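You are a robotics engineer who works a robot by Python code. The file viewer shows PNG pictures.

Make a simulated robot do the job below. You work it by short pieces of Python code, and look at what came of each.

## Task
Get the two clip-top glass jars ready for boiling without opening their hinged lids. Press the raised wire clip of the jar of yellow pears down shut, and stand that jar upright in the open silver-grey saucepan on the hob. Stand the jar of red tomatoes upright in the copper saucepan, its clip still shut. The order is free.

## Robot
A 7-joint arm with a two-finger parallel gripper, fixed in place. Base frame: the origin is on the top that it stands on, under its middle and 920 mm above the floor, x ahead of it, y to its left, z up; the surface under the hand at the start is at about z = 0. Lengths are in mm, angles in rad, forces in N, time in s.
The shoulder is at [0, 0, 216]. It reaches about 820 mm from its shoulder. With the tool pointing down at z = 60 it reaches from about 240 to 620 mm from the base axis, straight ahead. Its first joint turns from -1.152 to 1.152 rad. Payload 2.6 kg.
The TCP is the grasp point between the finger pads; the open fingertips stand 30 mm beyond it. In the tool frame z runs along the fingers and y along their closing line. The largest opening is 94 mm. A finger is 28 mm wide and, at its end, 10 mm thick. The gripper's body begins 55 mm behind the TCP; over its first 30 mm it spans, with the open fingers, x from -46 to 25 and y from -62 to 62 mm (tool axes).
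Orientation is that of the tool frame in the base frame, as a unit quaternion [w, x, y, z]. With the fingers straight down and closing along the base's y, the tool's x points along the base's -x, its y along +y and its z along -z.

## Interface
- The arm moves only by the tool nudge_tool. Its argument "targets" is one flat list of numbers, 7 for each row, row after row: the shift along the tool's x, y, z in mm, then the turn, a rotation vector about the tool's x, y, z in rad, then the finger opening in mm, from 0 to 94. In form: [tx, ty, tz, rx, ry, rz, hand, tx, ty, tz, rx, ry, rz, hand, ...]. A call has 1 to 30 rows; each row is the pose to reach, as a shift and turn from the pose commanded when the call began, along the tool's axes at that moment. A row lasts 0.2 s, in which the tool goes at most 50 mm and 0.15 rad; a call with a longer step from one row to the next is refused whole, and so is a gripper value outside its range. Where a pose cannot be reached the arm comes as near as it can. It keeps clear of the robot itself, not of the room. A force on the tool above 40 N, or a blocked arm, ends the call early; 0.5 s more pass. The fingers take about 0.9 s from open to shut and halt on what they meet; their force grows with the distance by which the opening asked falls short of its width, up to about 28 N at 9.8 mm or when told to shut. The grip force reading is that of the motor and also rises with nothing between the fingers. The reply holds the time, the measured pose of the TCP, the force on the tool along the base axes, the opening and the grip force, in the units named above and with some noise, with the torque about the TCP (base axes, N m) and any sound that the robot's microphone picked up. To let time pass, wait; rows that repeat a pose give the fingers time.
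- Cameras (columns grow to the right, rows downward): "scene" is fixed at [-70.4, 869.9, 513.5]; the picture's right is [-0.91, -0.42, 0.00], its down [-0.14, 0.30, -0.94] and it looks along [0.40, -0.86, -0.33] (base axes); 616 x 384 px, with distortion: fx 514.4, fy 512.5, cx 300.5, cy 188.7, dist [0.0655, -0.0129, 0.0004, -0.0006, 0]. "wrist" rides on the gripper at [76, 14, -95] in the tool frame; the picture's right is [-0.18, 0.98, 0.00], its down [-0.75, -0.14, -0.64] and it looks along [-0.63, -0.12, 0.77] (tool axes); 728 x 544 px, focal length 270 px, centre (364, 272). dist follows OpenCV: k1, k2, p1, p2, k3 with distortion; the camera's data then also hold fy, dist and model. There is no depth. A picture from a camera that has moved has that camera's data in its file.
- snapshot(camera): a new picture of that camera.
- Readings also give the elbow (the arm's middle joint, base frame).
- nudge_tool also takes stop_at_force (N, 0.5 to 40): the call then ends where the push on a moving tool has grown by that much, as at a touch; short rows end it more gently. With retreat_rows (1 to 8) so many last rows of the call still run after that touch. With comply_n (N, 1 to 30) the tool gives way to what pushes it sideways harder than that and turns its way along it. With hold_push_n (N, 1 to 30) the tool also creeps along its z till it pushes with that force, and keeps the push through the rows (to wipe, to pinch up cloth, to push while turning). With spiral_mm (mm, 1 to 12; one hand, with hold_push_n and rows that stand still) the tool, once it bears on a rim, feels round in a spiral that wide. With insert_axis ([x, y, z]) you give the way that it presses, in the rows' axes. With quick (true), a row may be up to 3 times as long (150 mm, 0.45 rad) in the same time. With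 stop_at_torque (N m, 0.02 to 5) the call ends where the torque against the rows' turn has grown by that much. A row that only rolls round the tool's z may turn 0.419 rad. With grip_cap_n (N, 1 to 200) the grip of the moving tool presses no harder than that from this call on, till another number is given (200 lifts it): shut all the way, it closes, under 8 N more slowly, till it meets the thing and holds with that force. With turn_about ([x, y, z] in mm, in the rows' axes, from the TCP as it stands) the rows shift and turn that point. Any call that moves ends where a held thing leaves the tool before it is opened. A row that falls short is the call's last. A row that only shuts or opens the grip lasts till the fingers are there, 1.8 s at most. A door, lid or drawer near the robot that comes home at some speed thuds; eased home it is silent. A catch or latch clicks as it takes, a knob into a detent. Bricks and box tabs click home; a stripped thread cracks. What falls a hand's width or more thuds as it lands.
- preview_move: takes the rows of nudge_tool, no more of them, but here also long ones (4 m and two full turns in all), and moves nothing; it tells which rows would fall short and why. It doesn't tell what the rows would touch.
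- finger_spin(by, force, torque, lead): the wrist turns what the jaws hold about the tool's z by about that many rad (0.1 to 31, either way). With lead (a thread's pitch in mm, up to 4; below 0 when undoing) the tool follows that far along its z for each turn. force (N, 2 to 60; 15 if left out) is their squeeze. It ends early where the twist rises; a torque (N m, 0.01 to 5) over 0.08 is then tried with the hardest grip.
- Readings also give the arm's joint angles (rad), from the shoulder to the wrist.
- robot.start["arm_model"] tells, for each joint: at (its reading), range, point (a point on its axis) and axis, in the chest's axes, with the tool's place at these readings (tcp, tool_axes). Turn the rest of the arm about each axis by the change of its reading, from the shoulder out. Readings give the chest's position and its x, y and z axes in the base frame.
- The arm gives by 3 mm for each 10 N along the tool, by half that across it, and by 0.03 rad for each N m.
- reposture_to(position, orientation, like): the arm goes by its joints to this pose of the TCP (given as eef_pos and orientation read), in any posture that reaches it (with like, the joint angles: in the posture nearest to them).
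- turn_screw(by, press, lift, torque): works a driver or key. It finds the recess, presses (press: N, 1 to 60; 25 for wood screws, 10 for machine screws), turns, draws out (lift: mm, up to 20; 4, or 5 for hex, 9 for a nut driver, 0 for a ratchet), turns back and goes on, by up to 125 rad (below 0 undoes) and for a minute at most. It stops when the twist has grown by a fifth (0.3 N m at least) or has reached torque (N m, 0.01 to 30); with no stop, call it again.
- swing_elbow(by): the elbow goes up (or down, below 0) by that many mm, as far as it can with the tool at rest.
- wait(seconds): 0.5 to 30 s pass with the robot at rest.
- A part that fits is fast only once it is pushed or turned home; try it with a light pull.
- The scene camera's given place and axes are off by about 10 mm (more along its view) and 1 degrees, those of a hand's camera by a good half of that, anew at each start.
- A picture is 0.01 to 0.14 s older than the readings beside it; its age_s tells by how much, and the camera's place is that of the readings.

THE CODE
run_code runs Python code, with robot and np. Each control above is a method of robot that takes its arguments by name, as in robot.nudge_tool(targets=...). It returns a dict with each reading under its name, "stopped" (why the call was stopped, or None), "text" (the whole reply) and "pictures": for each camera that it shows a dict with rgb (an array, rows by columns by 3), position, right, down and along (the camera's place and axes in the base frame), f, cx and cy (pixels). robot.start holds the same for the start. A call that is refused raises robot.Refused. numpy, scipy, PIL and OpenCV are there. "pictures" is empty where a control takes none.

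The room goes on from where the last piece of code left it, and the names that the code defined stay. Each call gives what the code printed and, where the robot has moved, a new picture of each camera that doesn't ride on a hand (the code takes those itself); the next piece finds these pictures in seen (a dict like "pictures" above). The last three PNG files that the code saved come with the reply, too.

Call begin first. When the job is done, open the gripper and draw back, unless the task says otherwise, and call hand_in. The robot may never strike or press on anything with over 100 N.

Request:
begin()

```text
The code runs in /workdir/runs/start0.
time_s: 0.0
eef_pos: [358.0, 40.1, 358.1]
orientation: [0.0, 0.0, 1.0, 0.0]
force: [-0.4, -0.5, 0.0]
torque: [-0.01, 0.03, 0.0]
width: 93.9
grip_force: 0.0
joint angles: [-0.103, 0.079, 0.007, 1.471, -0.632, 1.941, -0.522]
elbow: [54.0, 5.2, 523.7]
chest position: [-0.4, 0.5, 216.0]
chest axes: [[1.0, -0.0002, 0.0], [0.0002, 1.0, 0.0], [0.0, 0.0, 1.0]]
at 0 s; pictures: scene
```

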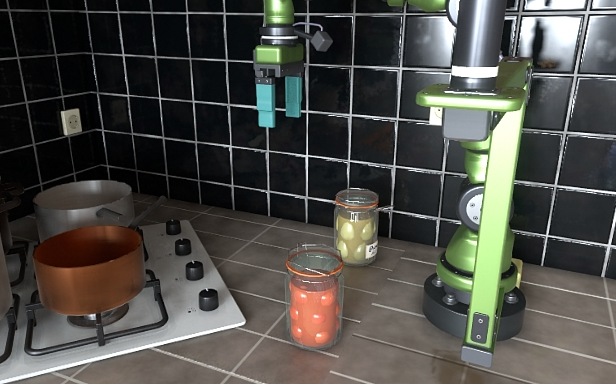

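```python
import numpy as np, cv2
from PIL import Image
print({k:v for k,v in robot.start.items() if k not in('pictures',)})
def save(pic,name,scale=1,crop=None):
    im=pic['rgb']
    if crop: im=im[crop[1]:crop[3],crop[0]:crop[2]]
    im=Image.fromarray(np.ascontiguousarray(im).astype(np.uint8))
    if scale!=1: im=im.resize((int(im.width*scale),int(im.height*scale)),Image.LANCZOS)
    im.save(name)
r=robot.snapshot(camera='wrist')
w=r['pictures']['wrist']
print({k:v for k,v in w.items() if k!='rgb'})
save(w,'w.png',1.5)
s=robot.start['pictures']['scene']
print({k:v for k,v in s.items() if k!='rgb'})
save(s,'s.png',2.5)
```

```text
{'stopped': None, 'text': 'time_s: 0.0\neef_pos: [358.0, 40.1, 358.1]\norientation: [0.0, 0.0, 1.0, 0.0]\nforce: [-0.4, -0.5, 0.0]\ntorque: [-0.01, 0.03, 0.0]\nwidth: 93.9\ngrip_force: 0.0\njoint angles: [-0.103, 0.079, 0.007, 1.471, -0.632, 1.941, -0.522]\nelbow: [54.0, 5.2, 523.7]\nchest position: [-0.4, 0.5, 216.0]\nchest axes: [[1.0, -0.0002, 0.0], [0.0002, 1.0, 0.0], [0.0, 0.0, 1.0]]', 'time_s': 0.0, 'eef_pos': [358.0, 40.1, 358.1], 'orientation': [0.0, 0.0, 1.0, 0.0], 'force': [-0.4, -0.5, 0.0], 'torque': [-0.01, 0.03, 0.0], 'width': 93.9, 'grip_force': 0.0, 'joint angles': [-0.103, 0.079, 0.007, 1.471, -0.632, 1.941, -0.522], 'elbow': [54.0, 5.2, 523.7], 'chest position': [-0.4, 0.5, 216.0], 'chest axes': [[1.0, -0.0002, 0.0], [0.0002, 1.0, 0.0], [0.0, 0.0, 1.0]], 'arm_model': {'at': [-0.10297, 0.07819, 0.00628, 1.47114, -0.63181, 1.9415, -0.52185], 'range': [[-1.11701, 1.11701], [-1.46608, 2.05949], [-2.56563, 2.56563], [0.03491, 2.56563], [-2.86234, 2.86234], [-2.86234, 2.86234], [-3.00197, 3.00197]], 'point': [[0.0, 0.0, -116.0], [0.0, 0.0, 0.0], [7.2, 0.7, 92.7], [51.6, 5.5, 306.9], [149.6, 16.2, 336.8], [359.1, 39.2, 341.4], [359.1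, 39.2, 276.4]], 'axis': [[0.0, 0.0, -1.0], [-0.1028, 0.9947, 0.0], [0.0777, 0.008, 0.9969], [-0.1091, 0.994, 0.0005], [0.9938, 0.109, 0.0216], [0.4318, 0.7506, -0.5002], [0.0001, -0.0001, -1.0]], 'slides': [False, False, False, False, False, False, False], 'tcp': [359.1, 39.2, 141.4], 'tool_axes': [[-1.0, 0.0002, -0.0001], [0.0002, 1.0, -0.0001], [0.0001, -0.0001, -1.0]]}}
{'position': array([282.4,  53.6, 452.4]), 'right': array([ 0.1842,  0.9828, -0.0012]), 'down': array([ 0.7541, -0.1406,  0.6416]), 'along': array([ 0.6304, -0.1191, -0.7671]), 'f': 269.6, 'cx': 364.0, 'cy': 272.0, 'age_s': 0.019}
{'position': array([-70.4, 869.9, 513.5]), 'right': array([-0.9081, -0.4186,  0.    ]), 'down': array([-0.1386,  0.3006, -0.9436]), 'along': array([ 0.395 , -0.8569, -0.331 ]), 'f': 514.4, 'cx': 300.5, 'cy': 188.7, 'fy': 512.5, 'dist': array([ 0.0655, -0.0129,  0.0004, -0.0006,  0.    ]), 'model': 'radial', 'age_s': 0.044}
at 0 s; pictures: w.png, s.png
```

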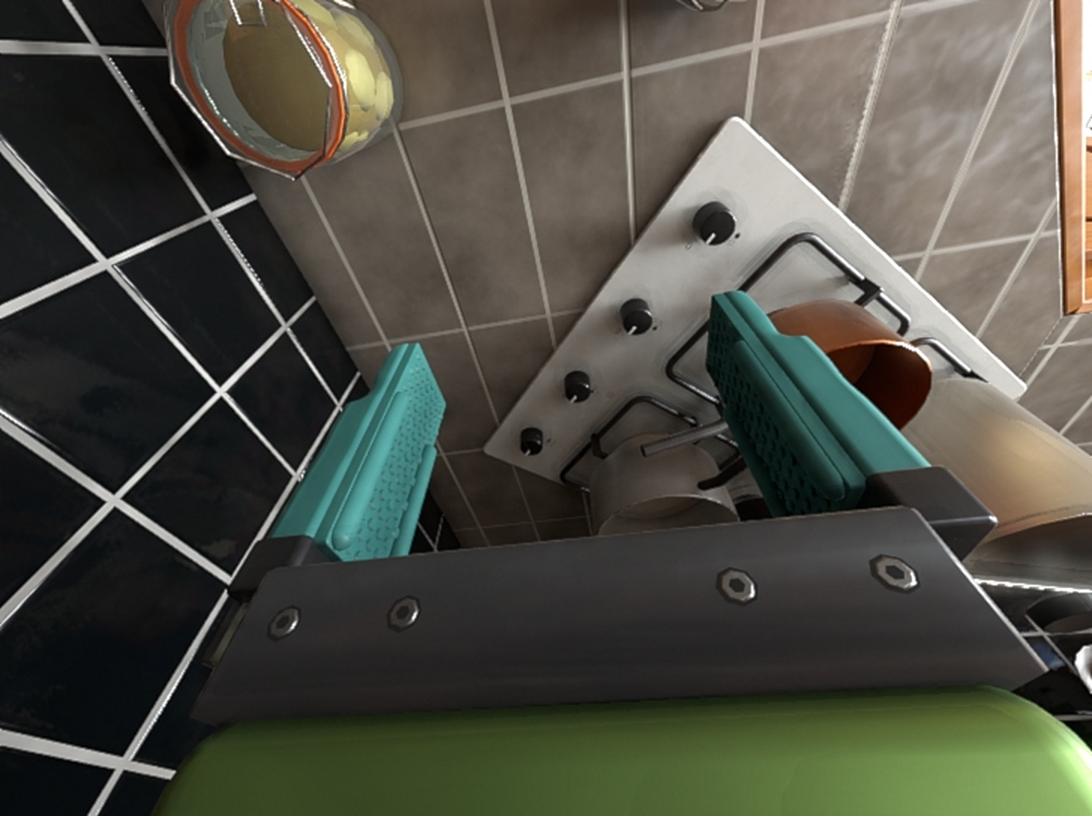

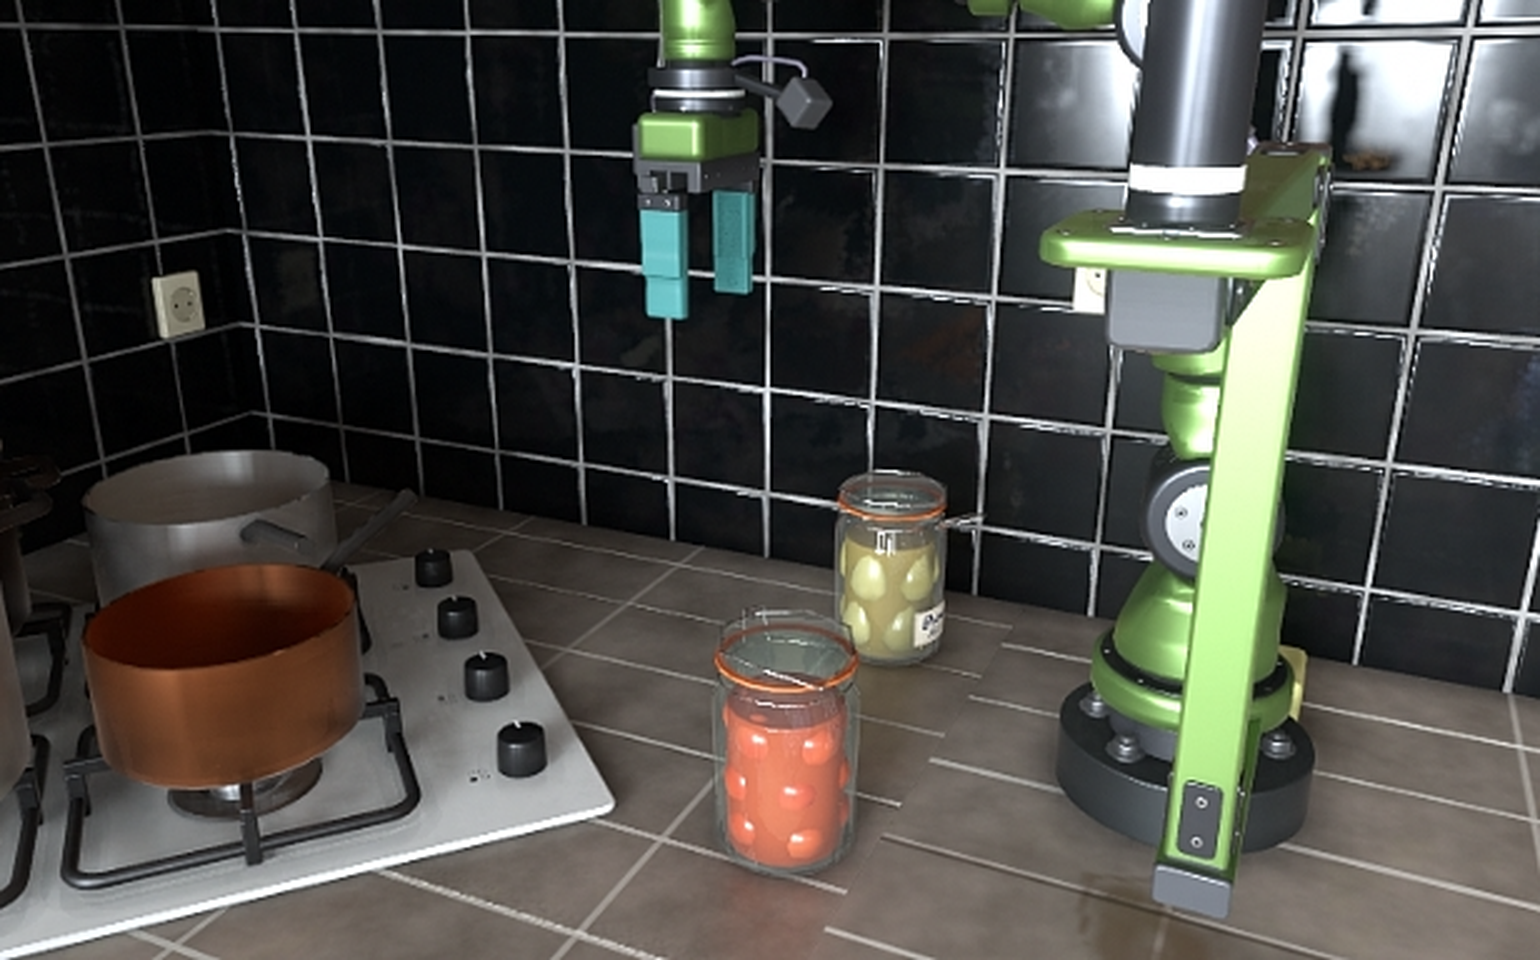

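```python
from scipy.spatial.transform import Rotation as Rot, Slerp
np.set_printoptions(precision=3,suppress=True,linewidth=150)
def q2R(q): return Rot.from_quat([q[1],q[2],q[3],q[0]]).as_matrix()
def R2q(R):
    x,y,z,w=Rot.from_matrix(R).as_quat(); return [w,x,y,z]
def ray(p,u,v):
    fy=p.get('fy',p['f'])
    if 'dist' in p:
        K=np.array([[p['f'],0,p['cx']],[0,fy,p['cy']],[0,0,1.]])
        x,y=cv2.undistortPoints(np.array([[[u,v]]],float),K,np.array(p['dist'],float))[0,0]
    else: x,y=(u-p['cx'])/p['f'],(v-p['cy'])/fy
    d=np.array(p['along'])+x*np.array(p['right'])+y*np.array(p['down'])
    return np.array(p['position'],float),d/np.linalg.norm(d)
def onz(p,u,v,z=0):
    o,d=ray(p,u,v); return o+d*(z-o[2])/d[2]
def proj(p,P):
    P=np.atleast_2d(P)-np.array(p['position'])
    z=P@np.array(p['along']);x=P@np.array(p['right'])/z;y=P@np.array(p['down'])/z
    if 'dist' in p:
        k1,k2,p1,p2,k3=p['dist'];r2=x*x+y*y;g=1+k1*r2+k2*r2*r2+k3*r2**3
        x,y=x*g+2*p1*x*y+p2*(r2+2*x*x),y*g+p1*(r2+2*y*y)+2*p2*x*y
    return np.stack([p['cx']+p['f']*x,p['cy']+p.get('fy',p['f'])*y],1)
def tri(*obs):
    A=np.zeros((3,3));b=np.zeros(3);L=[]
    for p,u,v in obs:
        o,d=ray(p,u,v);M=np.eye(3)-np.outer(d,d);A+=M;b+=M@o;L.append((M,o))
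    X=np.linalg.solve(A,b)
    return X,[round(float(np.linalg.norm(M@(X-o))),1) for M,o in L]
w0=w;s0=s
for nm,(u,v) in dict(wall1=(345,213),wall2=(580,537),wall3=(975,597),wall4=(1360,665),pear=(890,640),tom=(785,835),hobc=(612,805),hobc2=(470,552)).items():
    print(nm,onz(s0,u/2.5,v/2.5))
for nm,(u,v) in dict(wall1=(255,195),wall2=(345,347),wall3=(460,545),hobc=(735,118),hobc2=(485,450),hob3=(1025,390)).items():
    print(nm,onz(w0,u/1.5,v/1.5))
print(tri((s0,612/2.5,803/2.5),(w0,735/1.5,118/1.5)))
print(tri((s0,470/2.5,551/2.5),(w0,485/1.5,450/1.5)))
save(s0,'a.png',8,(320,175,395,280));save(s0,'b.png',8,(275,235,355,360))
```

```text
wall1 [ 2484.582 -1970.863     0.   ]
wall2 [ 618.856 -195.061    0.   ]
wall3 [ 201.341 -222.956    0.   ]
wall4 [-124.267 -228.177    0.   ]
pear [ 244.725 -104.299    0.   ]
tom [215.28  196.413   0.   ]
hobc [337.582 214.427   0.   ]
hobc2 [ 699.067 -113.909    0.   ]
wall1 [ 323.644 -254.612   -0.   ]
wall2 [ 505.171 -253.688    0.   ]
wall3 [ 979.496 -255.747    0.   ]
hobc [347.146 216.115   0.   ]
hobc2 [ 722.3   -128.546    0.   ]
hob3 [744.979 650.264   0.   ]
(array([342.878, 213.767,   1.003]), [4.4, 4.4])
(array([ 717.902, -130.36 ,   -4.343]), [6.4, 6.4])
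at 0 s; pictures: a.png, b.png
```

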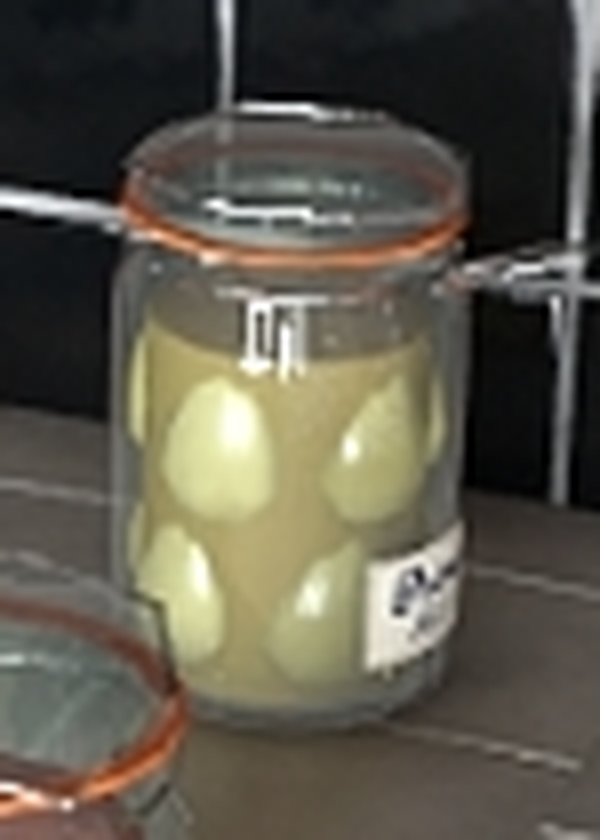

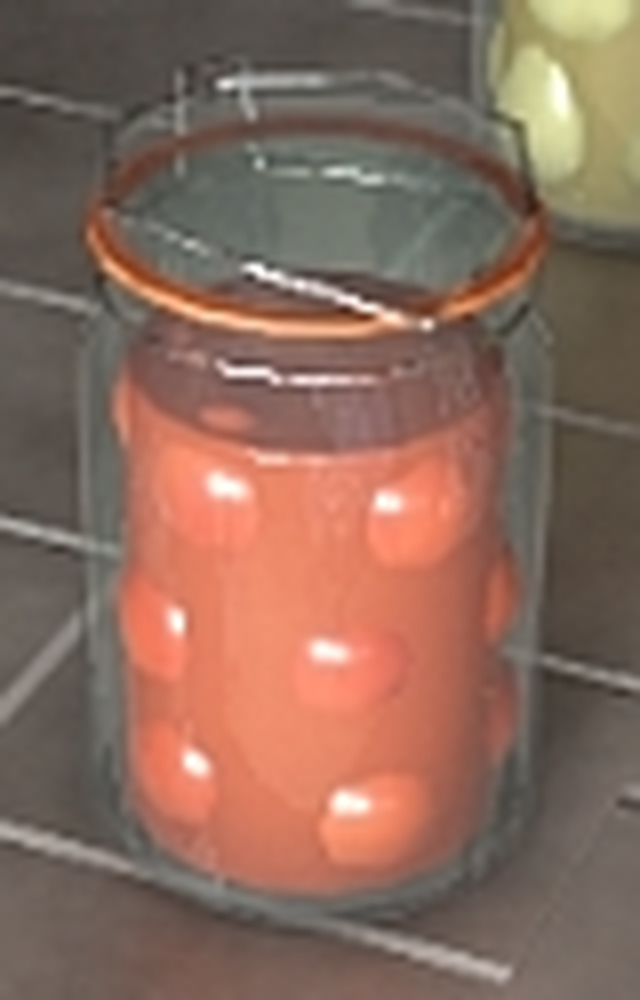

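```python
last=robot.wait(seconds=0.5)
OPEN=94
def pose(): return np.array(last['eef_pos'],float),q2R(last['orientation'])
def Rdown(yaw_deg):
    # yaw 0: tool x along -base x
    return Rot.from_euler('z',yaw_deg,degrees=True).as_matrix()@np.diag([-1.,1,-1])
def rows_for(wps,step=30,astep=0.12,hand=None,base=None):
    p0,R0=base or pose(); rows=[];pc,Rc=p0,R0
    h=OPEN if hand is None else hand
    for P,R in wps:
        P=np.array(P,float); R=Rc if R is None else R
        rv=Rot.from_matrix(Rc.T@R).as_rotvec()
        n=max(1,int(np.ceil(max(np.linalg.norm(P-pc)/step,np.linalg.norm(rv)/astep))))
        for i in range(1,n+1):
            Pi=pc+(P-pc)*i/n;Ri=Rc@Rot.from_rotvec(rv*i/n).as_matrix()
            rows.append(list(R0.T@(Pi-p0))+list(Rot.from_matrix(R0.T@Ri).as_rotvec())+[h])
        pc,Rc=P,R
    return rows
def rep(r=None):
    r=r or last
    R=q2R(r['orientation'])
    print('t',r['time_s'],'pos',r['eef_pos'],'z',R[:,2],'x',R[:,0],'F',r['force'],'T',r['torque'],'w',r['width'],r['grip_force'],'stop',r['stopped'])
    print('   q',r['joint angles'],'elbow',r['elbow'], [l for l in r['text'].split('\n') if l.split(':')[0] not in ('time_s','eef_pos','orientation','force','torque','width','grip_force','joint angles','elbow','chest position','chest axes')])
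def flat(rows): return [float(x) for r in rows for x in r]
def go(P,R=None,step=30,astep=0.12,hand=None,quiet=False,**kw):
    global last,OPEN
    if hand is not None: OPEN=hand
    while True:
        rows=rows_for([(P,R)],step,astep)
        more=len(rows)>30
        last=robot.nudge_tool(targets=flat(rows[:30]),**kw)
        if last['stopped'] or not more: break
    if not quiet: rep()
    return last
def prev(wps,hand=None):
    rows=rows_for(wps,step=100,astep=0.4,hand=hand)
    r=robot.preview_move(targets=flat(rows[:30])); print(len(rows),r['text']); return r
def snap(name=None,scale=1.5,cam='wrist'):
    r=robot.snapshot(camera=cam);p=r['pictures'][cam]
    if name: save(p,name,scale)
    return p
prev([((300,20,300),Rdown(-100))])
go((300,20,300),Rdown(-100))
w1=snap('w.png')
```

```text
5 every row is in reach
t 4.0 pos [301.3, 19.3, 299.4] z [ 0.003 -0.    -1.   ] x [0.173 0.985 0.   ] F [-0.7, 0.8, 0.2] T [0.02, -0.04, 0.01] w 93.9 0.0 stop None
   q [-0.054, -0.117, 0.007, 1.866, -0.503, 1.667, 1.302] elbow [-11.3, -2.5, 530.4] ["joints allow a turn about the tool's z of: [1.745, -4.363]"]
at 4 s; pictures: scene, w.png
```

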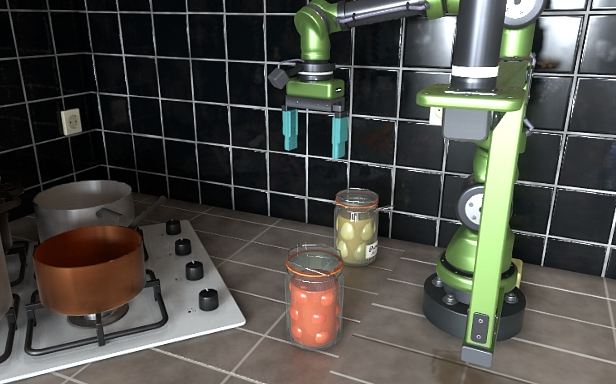

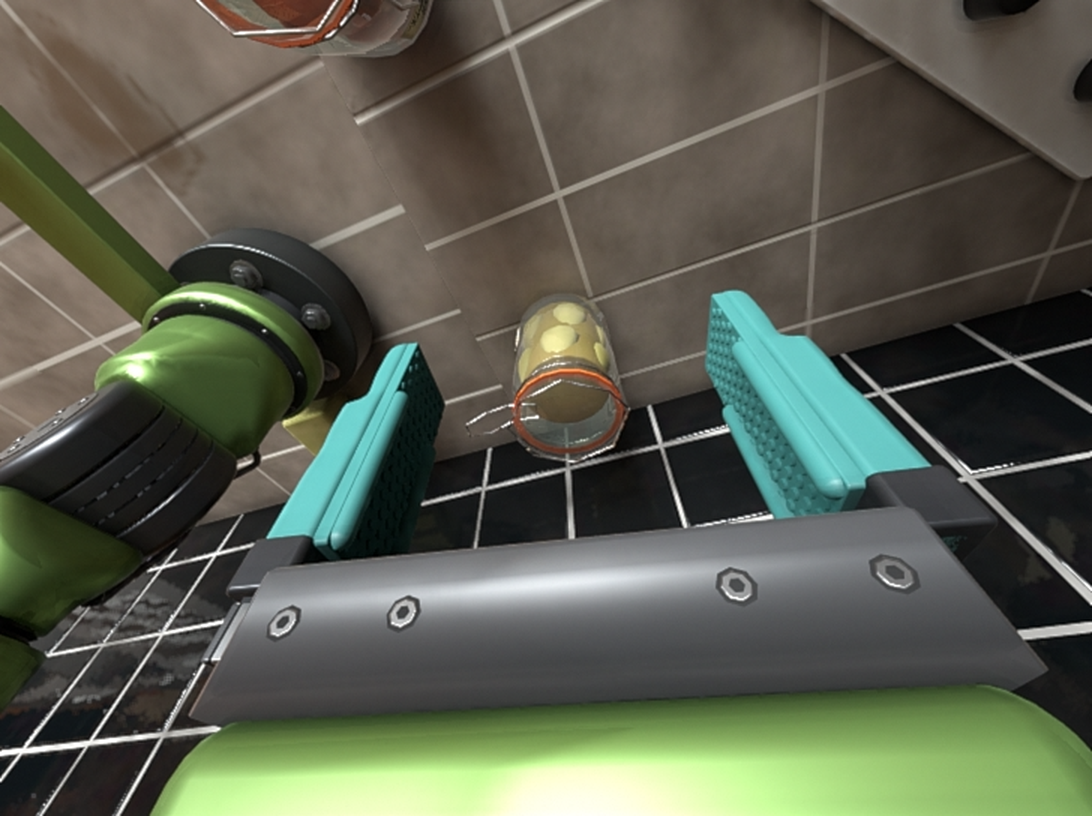

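```python
save(w1,'a.png',6,(300,185,430,315))
go((225,-80,240),Rdown(-95))
w2=snap('w.png')
```

```text
t 5.4 pos [224.5, -80.5, 240.6] z [ 0.004  0.004 -1.   ] x [0.083 0.997 0.004] F [0.0, 0.4, 0.2] T [0.03, 0.01, 0.02] w 93.9 0.0 stop None
   q [0.077, -0.3, -0.222, 2.211, -0.482, 1.452, 0.97] elbow [-65.5, -2.0, 519.4] ["joints allow a turn about the tool's z of: [2.094, -4.538]"]
at 5 s; pictures: scene, a.png, w.png
```

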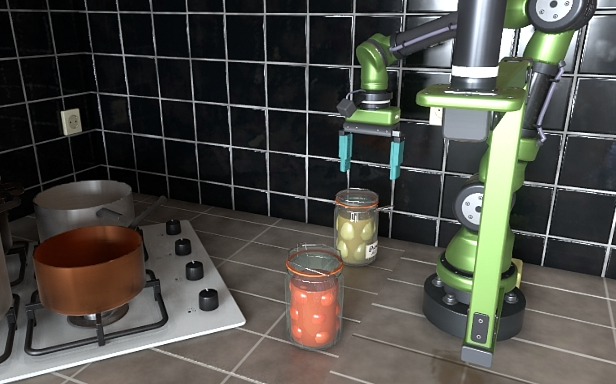

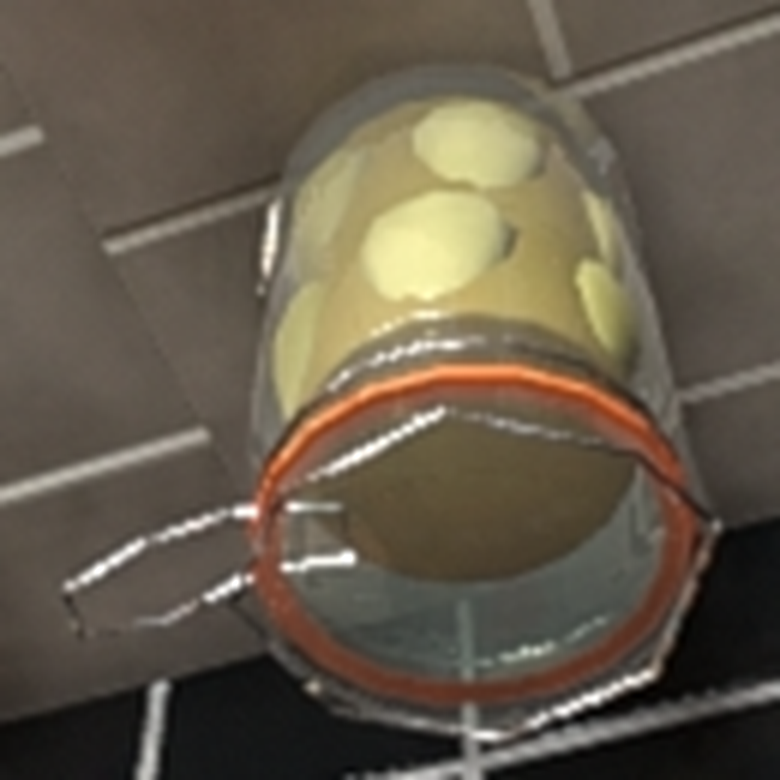

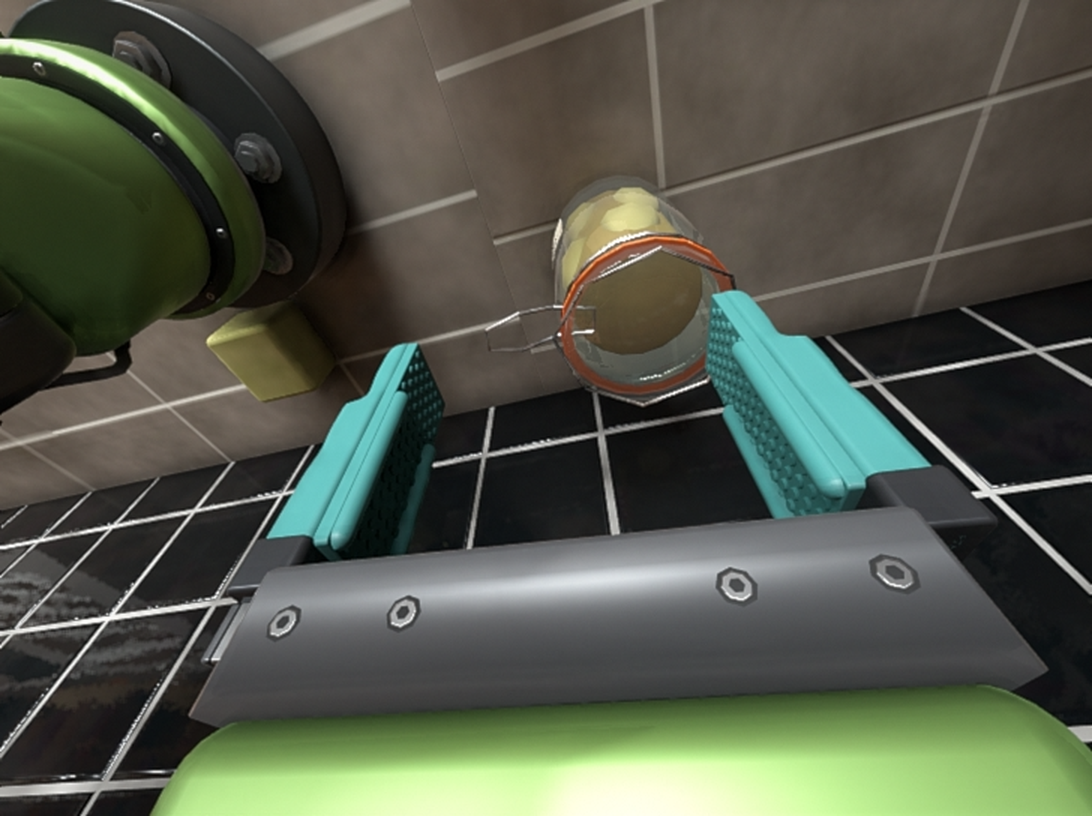

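```python
save(w2,'a.png',6,(310,105,500,280))
go((245,-130,240),Rdown(-95))
w3=snap('w.png')
save(w3,'b.png',5,(260,70,460,240))
```

```text
t 6.3 pos [245.2, -130.4, 241.0] z [-0.008  0.    -1.   ] x [ 0.092  0.996 -0.   ] F [-0.1, -0.5, 0.2] T [0.01, 0.03, 0.0] w 93.9 0.1 stop None
   q [0.124, -0.164, -0.325, 2.096, -0.469, 1.433, 0.831] elbow [-25.2, -3.6, 525.6] ["joints allow a turn about the tool's z of: [2.269, -4.363]"]
at 6 s; pictures: scene, a.png, w.png, b.png
```

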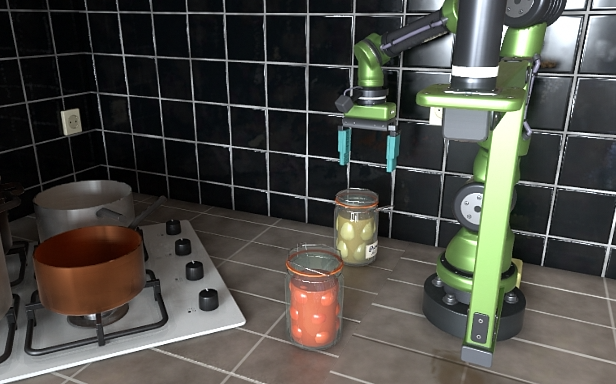

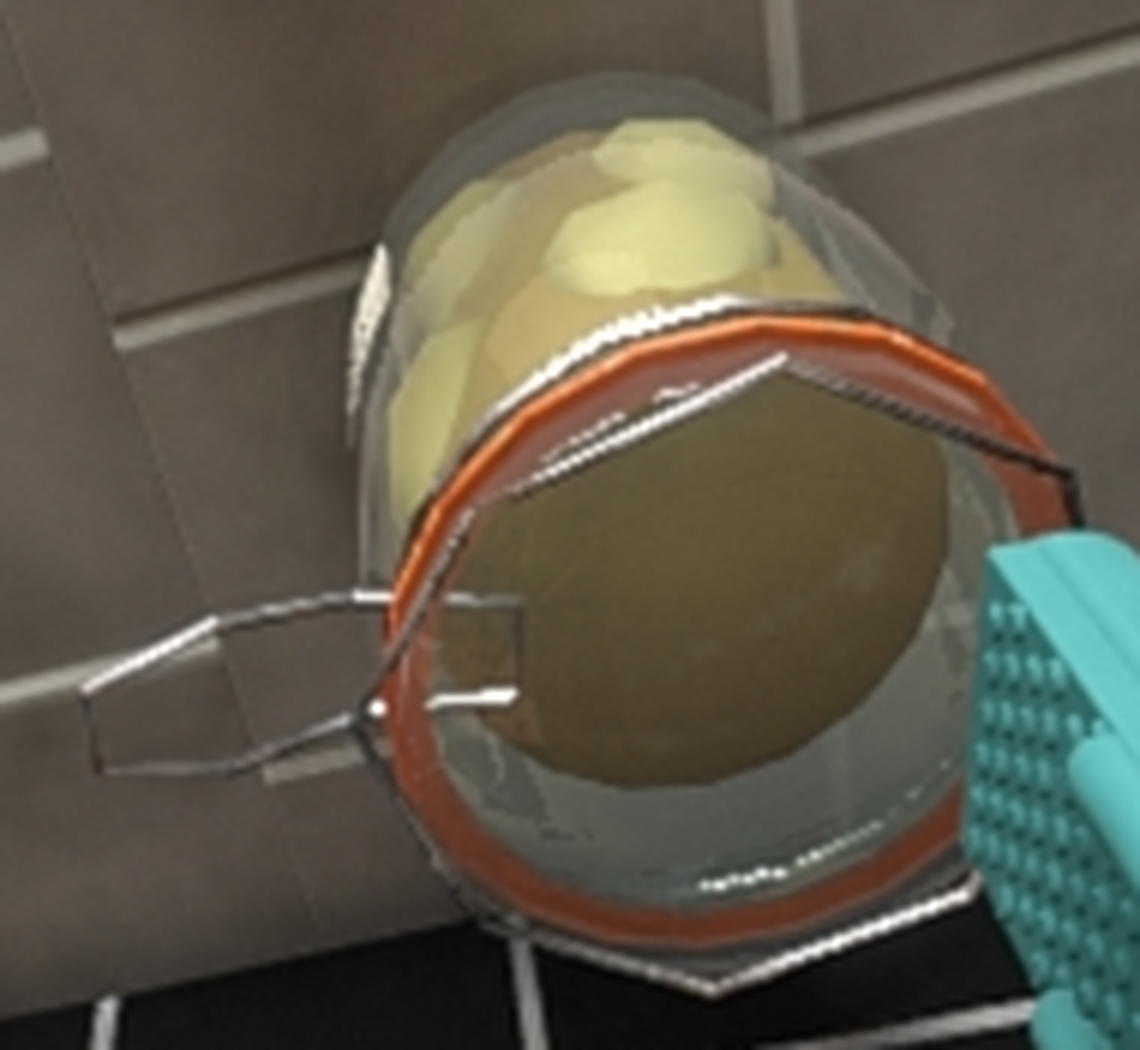

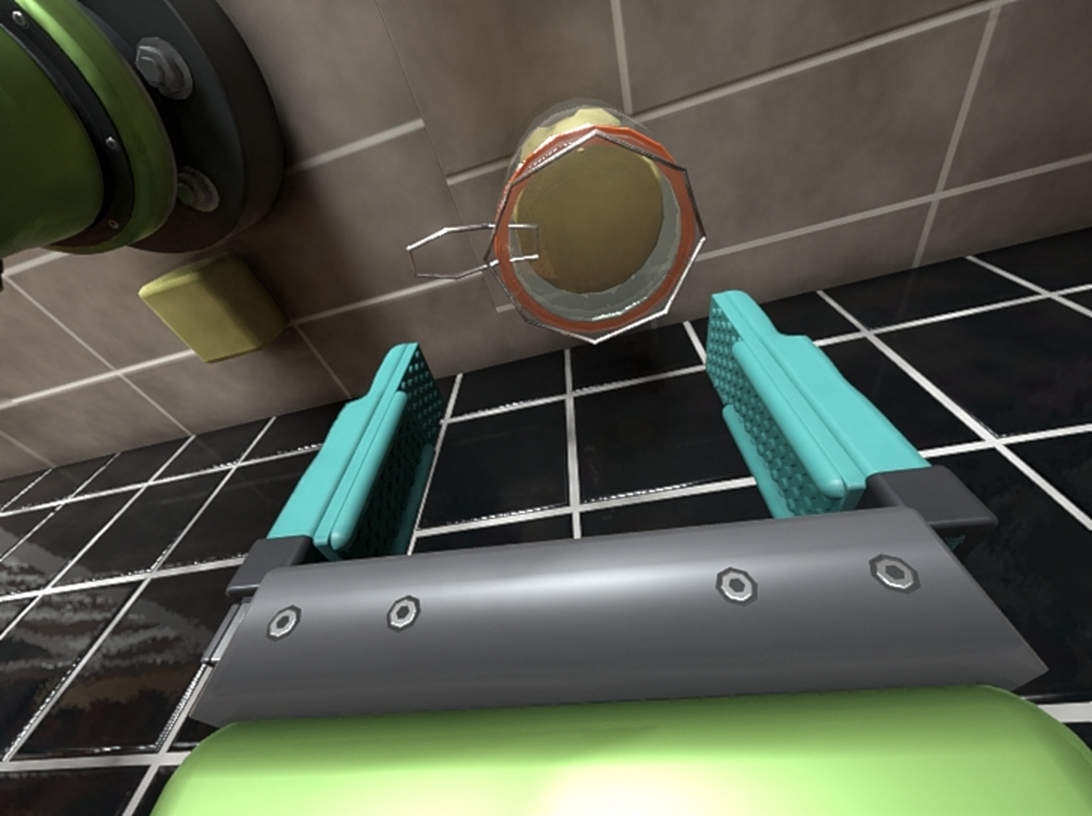

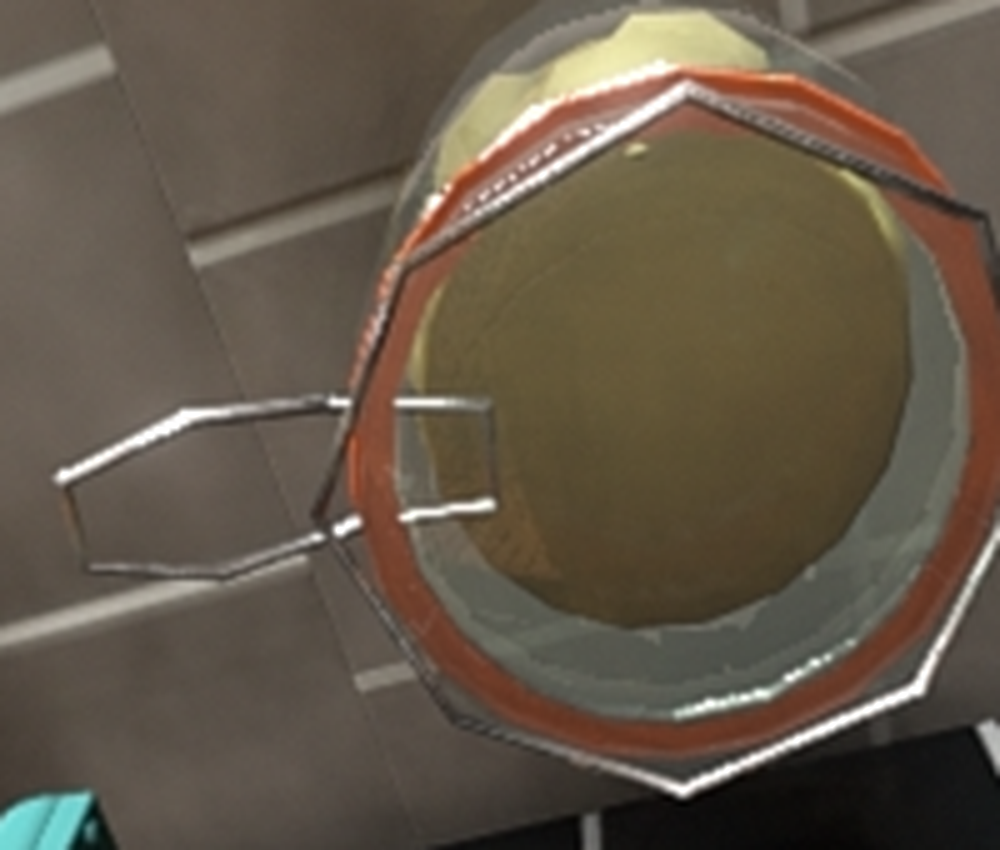

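```python
def C(p,x0,y0,s): return lambda X,Y:(p,x0+(X+.5)/s-.5,y0+(Y+.5)/s-.5)
c1=C(w1,300,185,6);c2=C(w2,310,105,6);c3=C(w3,260,70,5)
F=dict(tipA=[c1(67,587),c2(85,692),c3(60,478)],tipB=[c1(80,635),c2(98,770),c3(88,568)],
midA=[c1(145,540),c2(215,624),c3(185,415)],midB=[c1(165,620),c2(240,770),c3(225,575)],
pivA=[c2(355,597),c3(330,402)],inA=[c1(343,507),c2(520,603),c3(490,403)],inB=[c1(352,556),c2(517,695),c3(493,505)],
otop=[c1(445,410),c2(787,358),c3(688,88)],oleft=[c2(360,718),c3(320,518)],obot=[c1(495,738),c2(712,992),c3(685,793)],ort=[c2(1072,472),c3(987,217)])
for k,v in F.items(): print(k,tri(*v))
print(tri((w1,557/1.5,194/1.5),(w2,648/1.5,3/1.5)))
print(tri((w1,427/1.5,248/1.5),(w2,439/1.5,78/1.5)))
print(tri((w1,478/1.5,340/1.5),(w2,495/1.5,242/1.5),(w3,448/1.5,182/1.5)))
print(tri((w1,810/1.5,223/1.5),(w2,989/1.5,100/1.5),(w3,994/1.5,5/1.5)))
```

```text
tipA (array([185.881, -98.372, 145.069]), [0.7, 1.1, 0.7])
tipB (array([ 183.631, -110.072,  146.517]), [0.2, 0.5, 0.4])
midA (array([204.217, -96.554, 139.287]), [0.5, 0.9, 0.6])
midB (array([ 200.313, -117.882,  140.984]), [1.3, 1.1, 0.3])
pivA (array([ 222.543, -101.236,  133.72 ]), [0.2, 0.2])
inA (array([ 243.977, -108.336,  131.837]), [0.3, 0.8, 0.5])
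inB (array([ 240.515, -122.382,  131.226]), [0.4, 0.8, 0.4])
otop (array([277.388, -76.47 , 154.698]), [0.5, 0.6, 0.2])
oleft (array([ 219.905, -110.899,  149.732]), [0.5, 0.5])
obot (array([ 258.771, -163.919,  154.961]), [0.9, 0.9, 0.3])
ort (array([307.352, -97.378, 157.479]), [0.1, 0.1])
(array([309.452,   8.599,   5.735]), [1.3, 1.3])
(array([178.537,   9.222,   5.984]), [0.1, 0.1])
(array([179.037, -94.726,   9.375]), [1.0, 0.4, 0.6])
(array([518.904, -96.814,   4.024]), [2.3, 2.1, 1.1])
at 6 s; pictures: none, as the robot has not moved
```

```python
go((300,-60,330),Rdown(-60))
w4=snap('a.png')
go((480,40,380),Rdown(-10))
w5=snap('b.png')
go((560,130,380),Rdown(0))
w6=snap('c.png')
```

```text
t 7.9 pos [299.2, -58.0, 329.3] z [ 0.007 -0.004 -1.   ] x [-0.501  0.865 -0.007] F [-0.3, 0.3, 0.4] T [0.02, -0.01, -0.01] w 93.9 0.1 stop None
   q [-0.035, -0.115, -0.202, 1.768, -0.583, 1.789, 0.325] elbow [-6.4, -5.1, 525.0] ["joints allow a turn about the tool's z of: [2.618, -3.316]"]
t 10.1 pos [480.1, 38.9, 377.1] z [-0.002 -0.004 -1.   ] x [-0.985  0.171  0.002] F [-1.1, 0.2, -0.3] T [-0.02, -0.01, -0.01] w 93.9 0.1 stop None
   q [-0.11, 0.585, -0.07, 0.688, -0.862, 2.389, -0.667] elbow [193.6, 19.6, 461.5] ["joints allow a turn about the tool's z of: [4.363, -2.443]"]
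t 10.8 pos [502.3, 66.0, 377.4] z [ 0.002 -0.002 -1.   ] x [-0.993  0.12  -0.002] F [0.1, -0.4, 0.3] T [0.02, 0.03, 0.0] w 93.9 0.1 stop None
   q [-0.147, 0.812, -0.087, 0.283, -1.182, 2.812, -1.012] elbow [239.8, 31.8, 407.2] ['out of reach, approached as far as the arm can: row 2 (row 2: joint 6 at its end (1 is at the shoulder); short by 14.0 mm and 0.017 rad)', "joints allow a turn about the tool's z of: [4.014, -2.094]"]
at 11 s; pictures: scene, a.png, b.png, c.png
```

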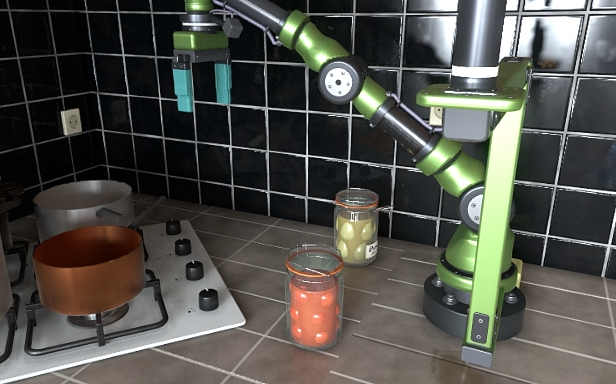

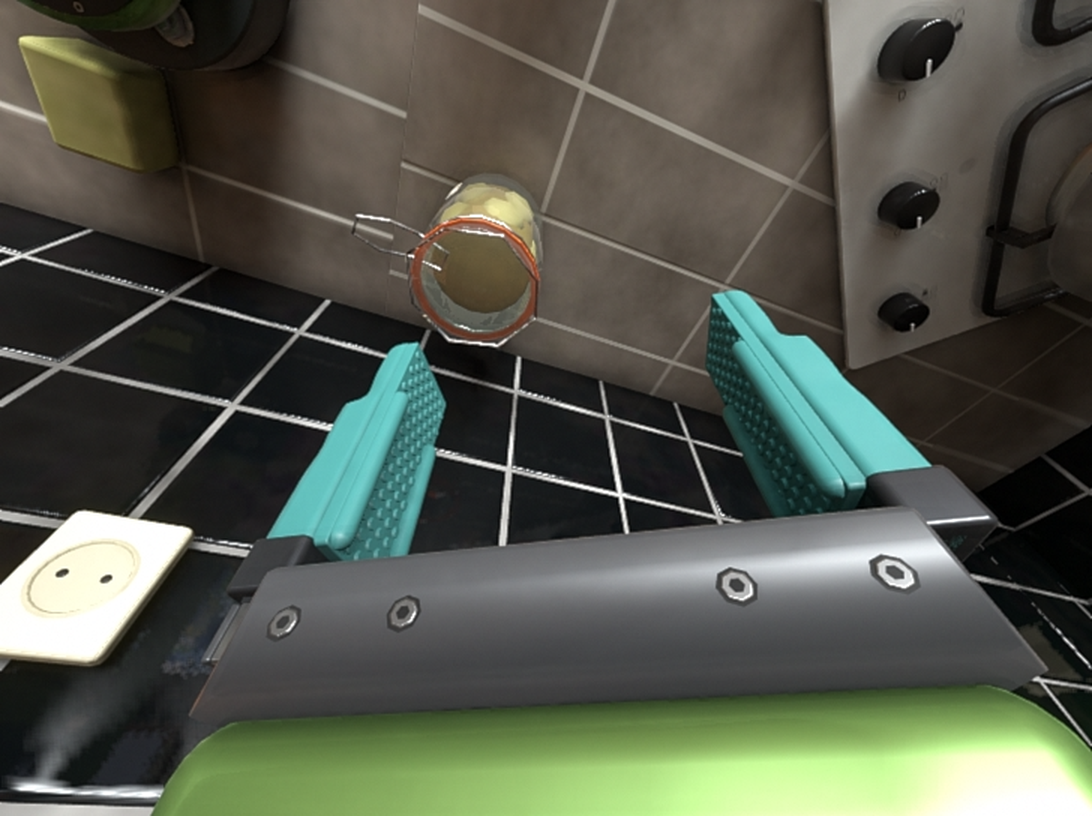

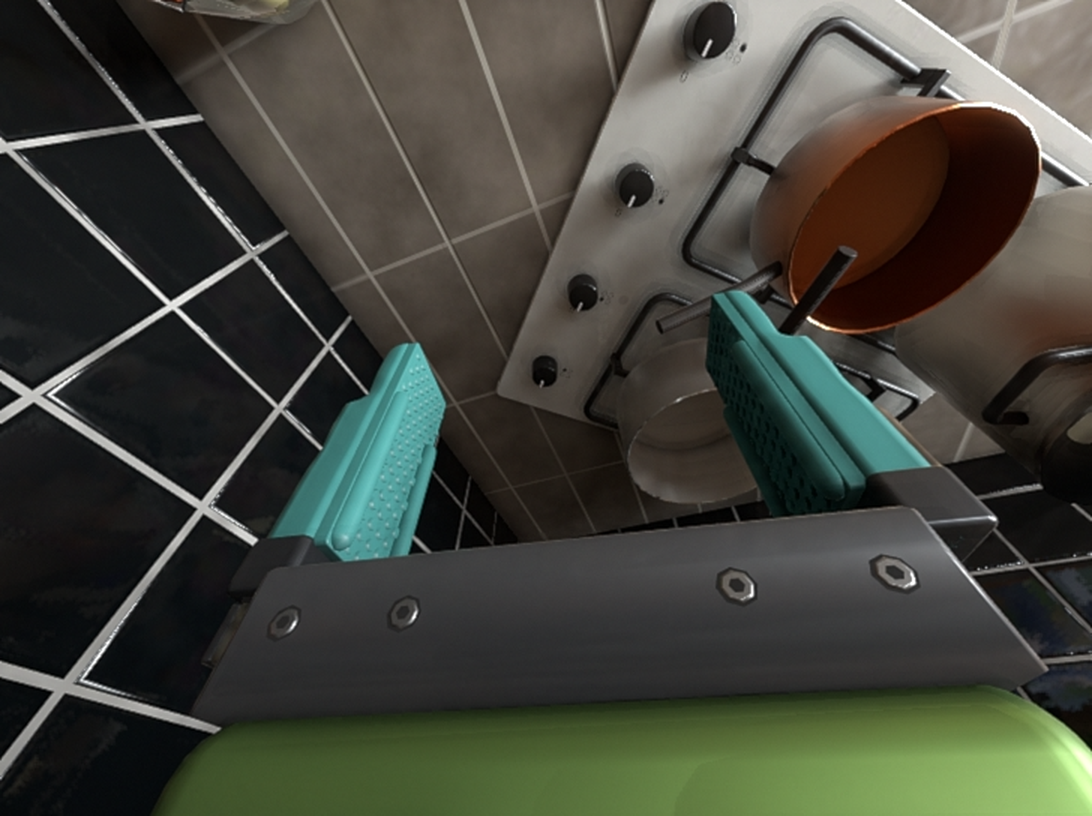

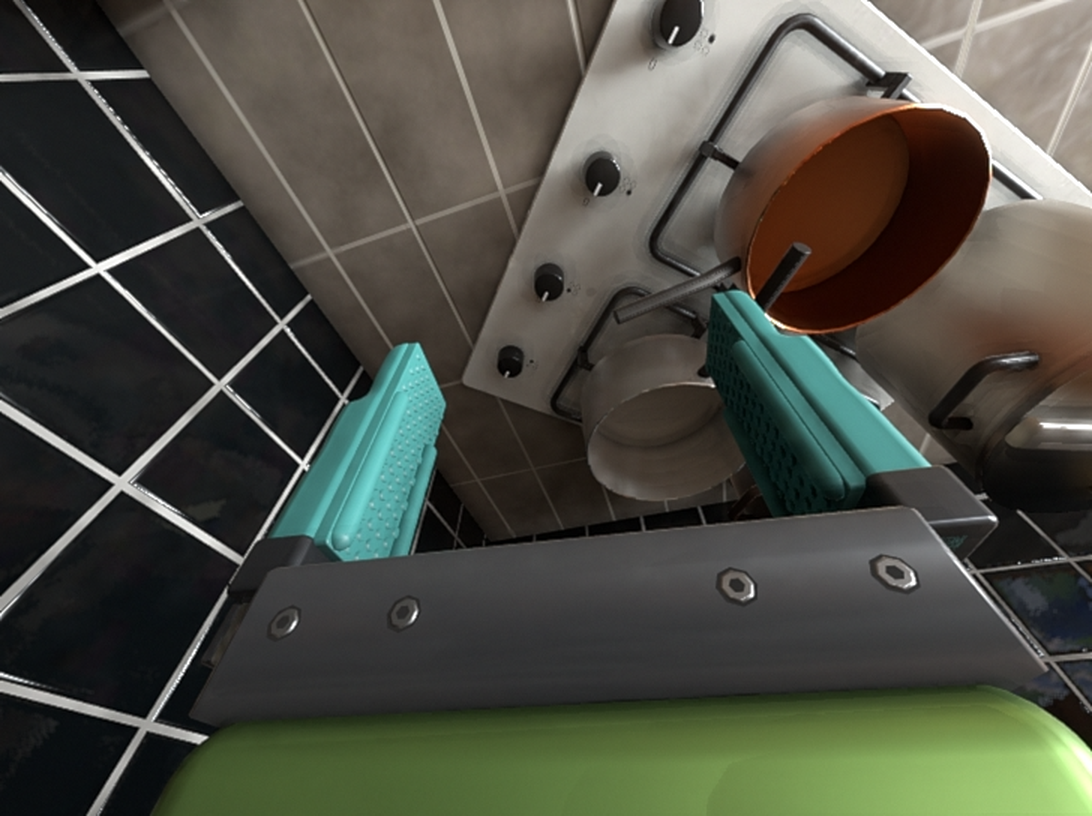

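```python
from scipy.optimize import least_squares
def fitcircle(obs,x0):
    def res(x): return [np.linalg.norm(onz(p,u,v,x[2])[:2]-x[:2])-x[3] for p,u,v in obs]
    r=least_squares(res,x0); return r.x,np.abs(r.fun).max()
def P(p,s,pts): return [(p,(a+.5)/s-.5,(b+.5)/s-.5) for a,b in pts]
cop=P(w5,1.5,[(985,103),(1040,165),(1000,250),(860,331),(789,280),(830,185),(920,117)])+P(w6,1.5,[(925,105),(991,170),(950,250),(810,333),(747,265),(790,175),(860,122)])+P(s0,2.5,[(84,640),(200,668),(357,592),(250,565),(130,595),(300,643)])
print(fitcircle(cop,[560,250,130,90]))
sil=P(w5,1.5,[(628,460),(660,410),(700,393),(690,502),(740,495)])+P(w6,1.5,[(587,450),(620,400),(690,381),(650,499),(720,485),(745,465)])+P(s0,2.5,[(82,505),(160,524),(330,470),(250,451),(130,468),(270,510)])
print(fitcircle(sil,[760,60,130,90]))
print('copper handle end',tri(*(P(w5,1.5,[(660,326)])+P(w6,1.5,[(619,316)])+P(s0,2.5,[(408,497)]))))
print('silver handle end',tri(*(P(w5,1.5,[(848,252)])+P(w6,1.5,[(802,249)])+P(s0,2.5,[(303,543)]))))
print(robot.start['arm_model'])
```

```text
(array([599.871, 297.457, 131.197,  84.378]), np.float64(12.918271566449235))
(array([796.468, 123.504, 137.475,  96.65 ]), np.float64(12.819006327484985))
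copper handle end (array([600.426,  97.374, 151.186]), [4.4, 3.6, 7.7])
silver handle end (array([577.999, 235.79 , 167.792]), [4.4, 3.5, 7.8])
{'at': [-0.10297, 0.07819, 0.00628, 1.47114, -0.63181, 1.9415, -0.52185], 'range': [[-1.11701, 1.11701], [-1.46608, 2.05949], [-2.56563, 2.56563], [0.03491, 2.56563], [-2.86234, 2.86234], [-2.86234, 2.86234], [-3.00197, 3.00197]], 'point': [[0.0, 0.0, -116.0], [0.0, 0.0, 0.0], [7.2, 0.7, 92.7], [51.6, 5.5, 306.9], [149.6, 16.2, 336.8], [359.1, 39.2, 341.4], [359.1, 39.2, 276.4]], 'axis': [[0.0, 0.0, -1.0], [-0.1028, 0.9947, 0.0], [0.0777, 0.008, 0.9969], [-0.1091, 0.994, 0.0005], [0.9938, 0.109, 0.0216], [0.4318, 0.7506, -0.5002], [0.0001, -0.0001, -1.0]], 'slides': [False, False, False, False, False, False, False], 'tcp': [359.1, 39.2, 141.4], 'tool_axes': [[-1.0, 0.0002, -0.0001], [0.0002, 1.0, -0.0001], [0.0001, -0.0001, -1.0]]}
at 11 s; pictures: none, as the robot has not moved
```

```python
AM=robot.start['arm_model'];q_at=np.array(AM['at']);QR=np.array(AM['range']);PT=np.array(AM['point']);AX=np.array(AM['axis']);CH=np.array([-0.4,0.5,216.])
def fk(q,pts=False):
    R=np.eye(3);t=np.zeros(3);J=[]
    for i in range(7):
        J.append(R@PT[i]+t+CH)
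        Ri=Rot.from_rotvec(AX[i]/np.linalg.norm(AX[i])*(q[i]-q_at[i])).as_matrix()
        t=t+R@(PT[i]-Ri@PT[i]);R=R@Ri
    p=R@np.array(AM['tcp'])+t+CH;Rt=R@np.array(AM['tool_axes']).T
    return (p,Rt,np.array(J)) if pts else (p,Rt)
def Rhp(h,p):
    h,p=np.radians([h,p]);z=np.array([np.cos(p)*np.cos(h),np.cos(p)*np.sin(h),-np.sin(p)]);x=np.array([np.sin(p)*np.cos(h),np.sin(p)*np.sin(h),np.cos(p)])
    return np.stack([x,np.cross(z,x),z],1)
def ik(Pt,Rt,q0,wq=0.5):
    q0=np.clip(np.array(q0,float),QR[:,0]+.021,QR[:,1]-.021)
    def res(q):
        p,R=fk(q);return np.r_[p-Pt,200*Rot.from_matrix(Rt.T@R).as_rotvec(),wq*(q-q0)]
    r=least_squares(res,q0,bounds=(QR[:,0]+.02,QR[:,1]-.02));return r.x,np.linalg.norm(r.fun[:6])
print(fk(last['joint angles']),pose())
for P_,h,p in [((620,150,380),15,50),((700,130,330),10,35),((790,124,170),9,20),((790,124,170),9,25),((780,122,170),9,30),((780,122,270),9,25),((780,122,270),9,20),((600,297,170),26,50),((600,297,270),26,50),((600,297,170),26,25)]:
    for q0 in ([-.2,.8,0,.7,0,0.5,2.9],[-.2,.8,0,.7,0,0.5,-2.9],[-.2,.8,0,.7,2.8,-.5,0]):
        q,e=ik(np.array(P_,float),Rhp(h,p),q0);print(P_,h,p,q,round(e,1))
```

```text
(array([501.882,  66.623, 376.139]), array([[-0.993,  0.119, -0.   ],
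       [ 0.119,  0.993, -0.003],
       [-0.   , -0.003, -1.   ]])) (array([502.3,  66. , 377.4]), array([[-0.993,  0.12 ,  0.002],
       [ 0.12 ,  0.993, -0.002],
       [-0.002, -0.002, -1.   ]]))
(620, 150, 380) 15 50 [-0.271  0.658 -0.098  0.715 -0.248  1.264  2.727] 0.0
(620, 150, 380) 15 50 [ 0.327  0.834  1.366  0.991 -1.57   1.308 -2.982] 24.9
(620, 150, 380) 15 50 [ 0.081  0.747  0.838  0.715  2.842 -1.35   0.578] 0.0
(700, 130, 330) 10 35 [-0.226  0.785 -0.097  0.784 -0.091  0.714  2.927] 0.0
(700, 130, 330) 10 35 [ 0.127  0.887  0.836  0.785 -1.149  0.85  -2.982] 0.0
(700, 130, 330) 10 35 [-0.012  0.811  0.431  0.784  2.842 -0.751  0.422] 0.0
(790, 124, 170) 9 20 [-0.167  1.265 -0.048  0.539  0.134  0.136  2.982] 0.0
(790, 124, 170) 9 20 [-0.128  1.266  0.101  0.539 -0.321  0.138 -2.982] 0.0
(790, 124, 170) 9 20 [-0.123  1.267  0.118  0.539  2.842 -0.14   0.262] 0.0
(790, 124, 170) 9 25 [-0.173  1.329 -0.105  0.362  0.07   0.369  2.982] 0.0
(790, 124, 170) 9 25 [-0.06   1.353  0.548  0.364 -0.879  0.408 -2.982] 0.1
(790, 124, 170) 9 25 [-0.106  1.335  0.274  0.361  2.842 -0.378  0.235] 0.0
(780, 122, 170) 9 30 [-0.167  1.287 -0.068  0.393 -0.022  0.48   2.98 ] 0.0
(780, 122, 170) 9 30 [-0.004  1.351  0.853  0.398 -1.238  0.573 -2.982] 0.2
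(780, 122, 170) 9 30 [-0.092  1.297  0.318  0.393  2.842 -0.494  0.26 ] 0.0
(780, 122, 270) 9 25 [-0.162  1.258 -0.094  0.18  -0.059  0.657  2.951] 1.4
(780, 122, 270) 9 25 [ 0.027  1.267  1.153  0.391 -1.553  0.673 -2.982] 4.6
(780, 122, 270) 9 25 [-0.115  1.266  0.432  0.18   2.841 -0.667  0.233] 1.4
(780, 122, 270) 9 20 [-0.174  1.118 -0.078  0.507  0.052  0.344  2.982] 0.0
(780, 122, 270) 9 20 [-0.063  1.132  0.361  0.507 -0.656  0.369 -2.982] 0.0
(780, 122, 270) 9 20 [-0.091  1.124  0.248  0.506  2.842 -0.356  0.266] 0.0
(600, 297, 170) 26 50 [-0.482  0.804 -0.04   1.143 -0.101  0.576  2.973] 0.0
(600, 297, 170) 26 50 [-0.249  0.835  0.39   1.143 -0.682  0.624 -2.982] 0.0
(600, 297, 170) 26 50 [-0.276  0.827  0.339  1.143  2.842 -0.613  0.439] 0.0
(600, 297, 270) 26 50 [-0.483  0.742 -0.047  0.928 -0.198  0.903  2.891] 0.0
(600, 297, 270) 26 50 [ 0.018  0.998  1.236  0.949 -1.562  1.199 -2.982] 2.3
(600, 297, 270) 26 50 [-0.202  0.793  0.562  0.928  2.842 -0.965  0.514] 0.0
(600, 297, 170) 26 25 [-0.387  0.74   0.108  1.509  0.246 -0.283  2.982] 0.0
(600, 297, 170) 26 25 [-0.5    0.739 -0.058  1.509  0.015 -0.277 -2.982] 0.0
(600, 297, 170) 26 25 [-0.587  0.746 -0.184  1.509  2.842  0.287  0.26 ] 0.0
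at 11 s; pictures: none, as the robot has not moved
```

```python
go((380,90,330),Rdown(50))
go((290,130,270),Rdown(110))
w7=snap('a.png')
go((260,190,245),Rdown(110))
w8=snap('b.png')
```

```text
t 13.0 pos [379.3, 91.5, 330.3] z [ 0.004  0.006 -1.   ] x [-0.647 -0.763 -0.007] F [-0.1, -0.3, -0.4] T [-0.02, 0.01, 0.02] w 93.9 0.0 stop None
   q [0.077, 0.176, 0.367, 1.449, -0.644, 1.848, -1.164] elbow [82.8, 4.1, 516.8] ["joints allow a turn about the tool's z of: [4.189, -1.92]"]
t 15.3 pos [291.0, 127.1, 270.2] z [-0.005 -0.004 -1.   ] x [ 0.345 -0.938  0.002] F [-0.5, 0.1, -0.7] T [0.01, 0.0, 0.02] w 93.9 0.1 stop None
   q [0.047, -0.054, 0.447, 1.892, -0.435, 1.552, -1.986] elbow [7.9, 12.2, 526.8] ["joints allow a turn about the tool's z of: [4.887, -0.873]"]
t 16.5 pos [259.6, 193.5, 245.1] z [-0.     0.003 -1.   ] x [ 0.343 -0.939 -0.003] F [-0.5, -0.5, -0.2] T [0.02, 0.04, 0.01] w 93.9 0.0 stop None
   q [-0.065, -0.019, 0.565, 1.941, -0.398, 1.438, -1.709] elbow [16.3, 15.7, 525.3] ["joints allow a turn about the tool's z of: [4.712, -1.222]"]
at 16 s; pictures: scene, a.png, b.png
```

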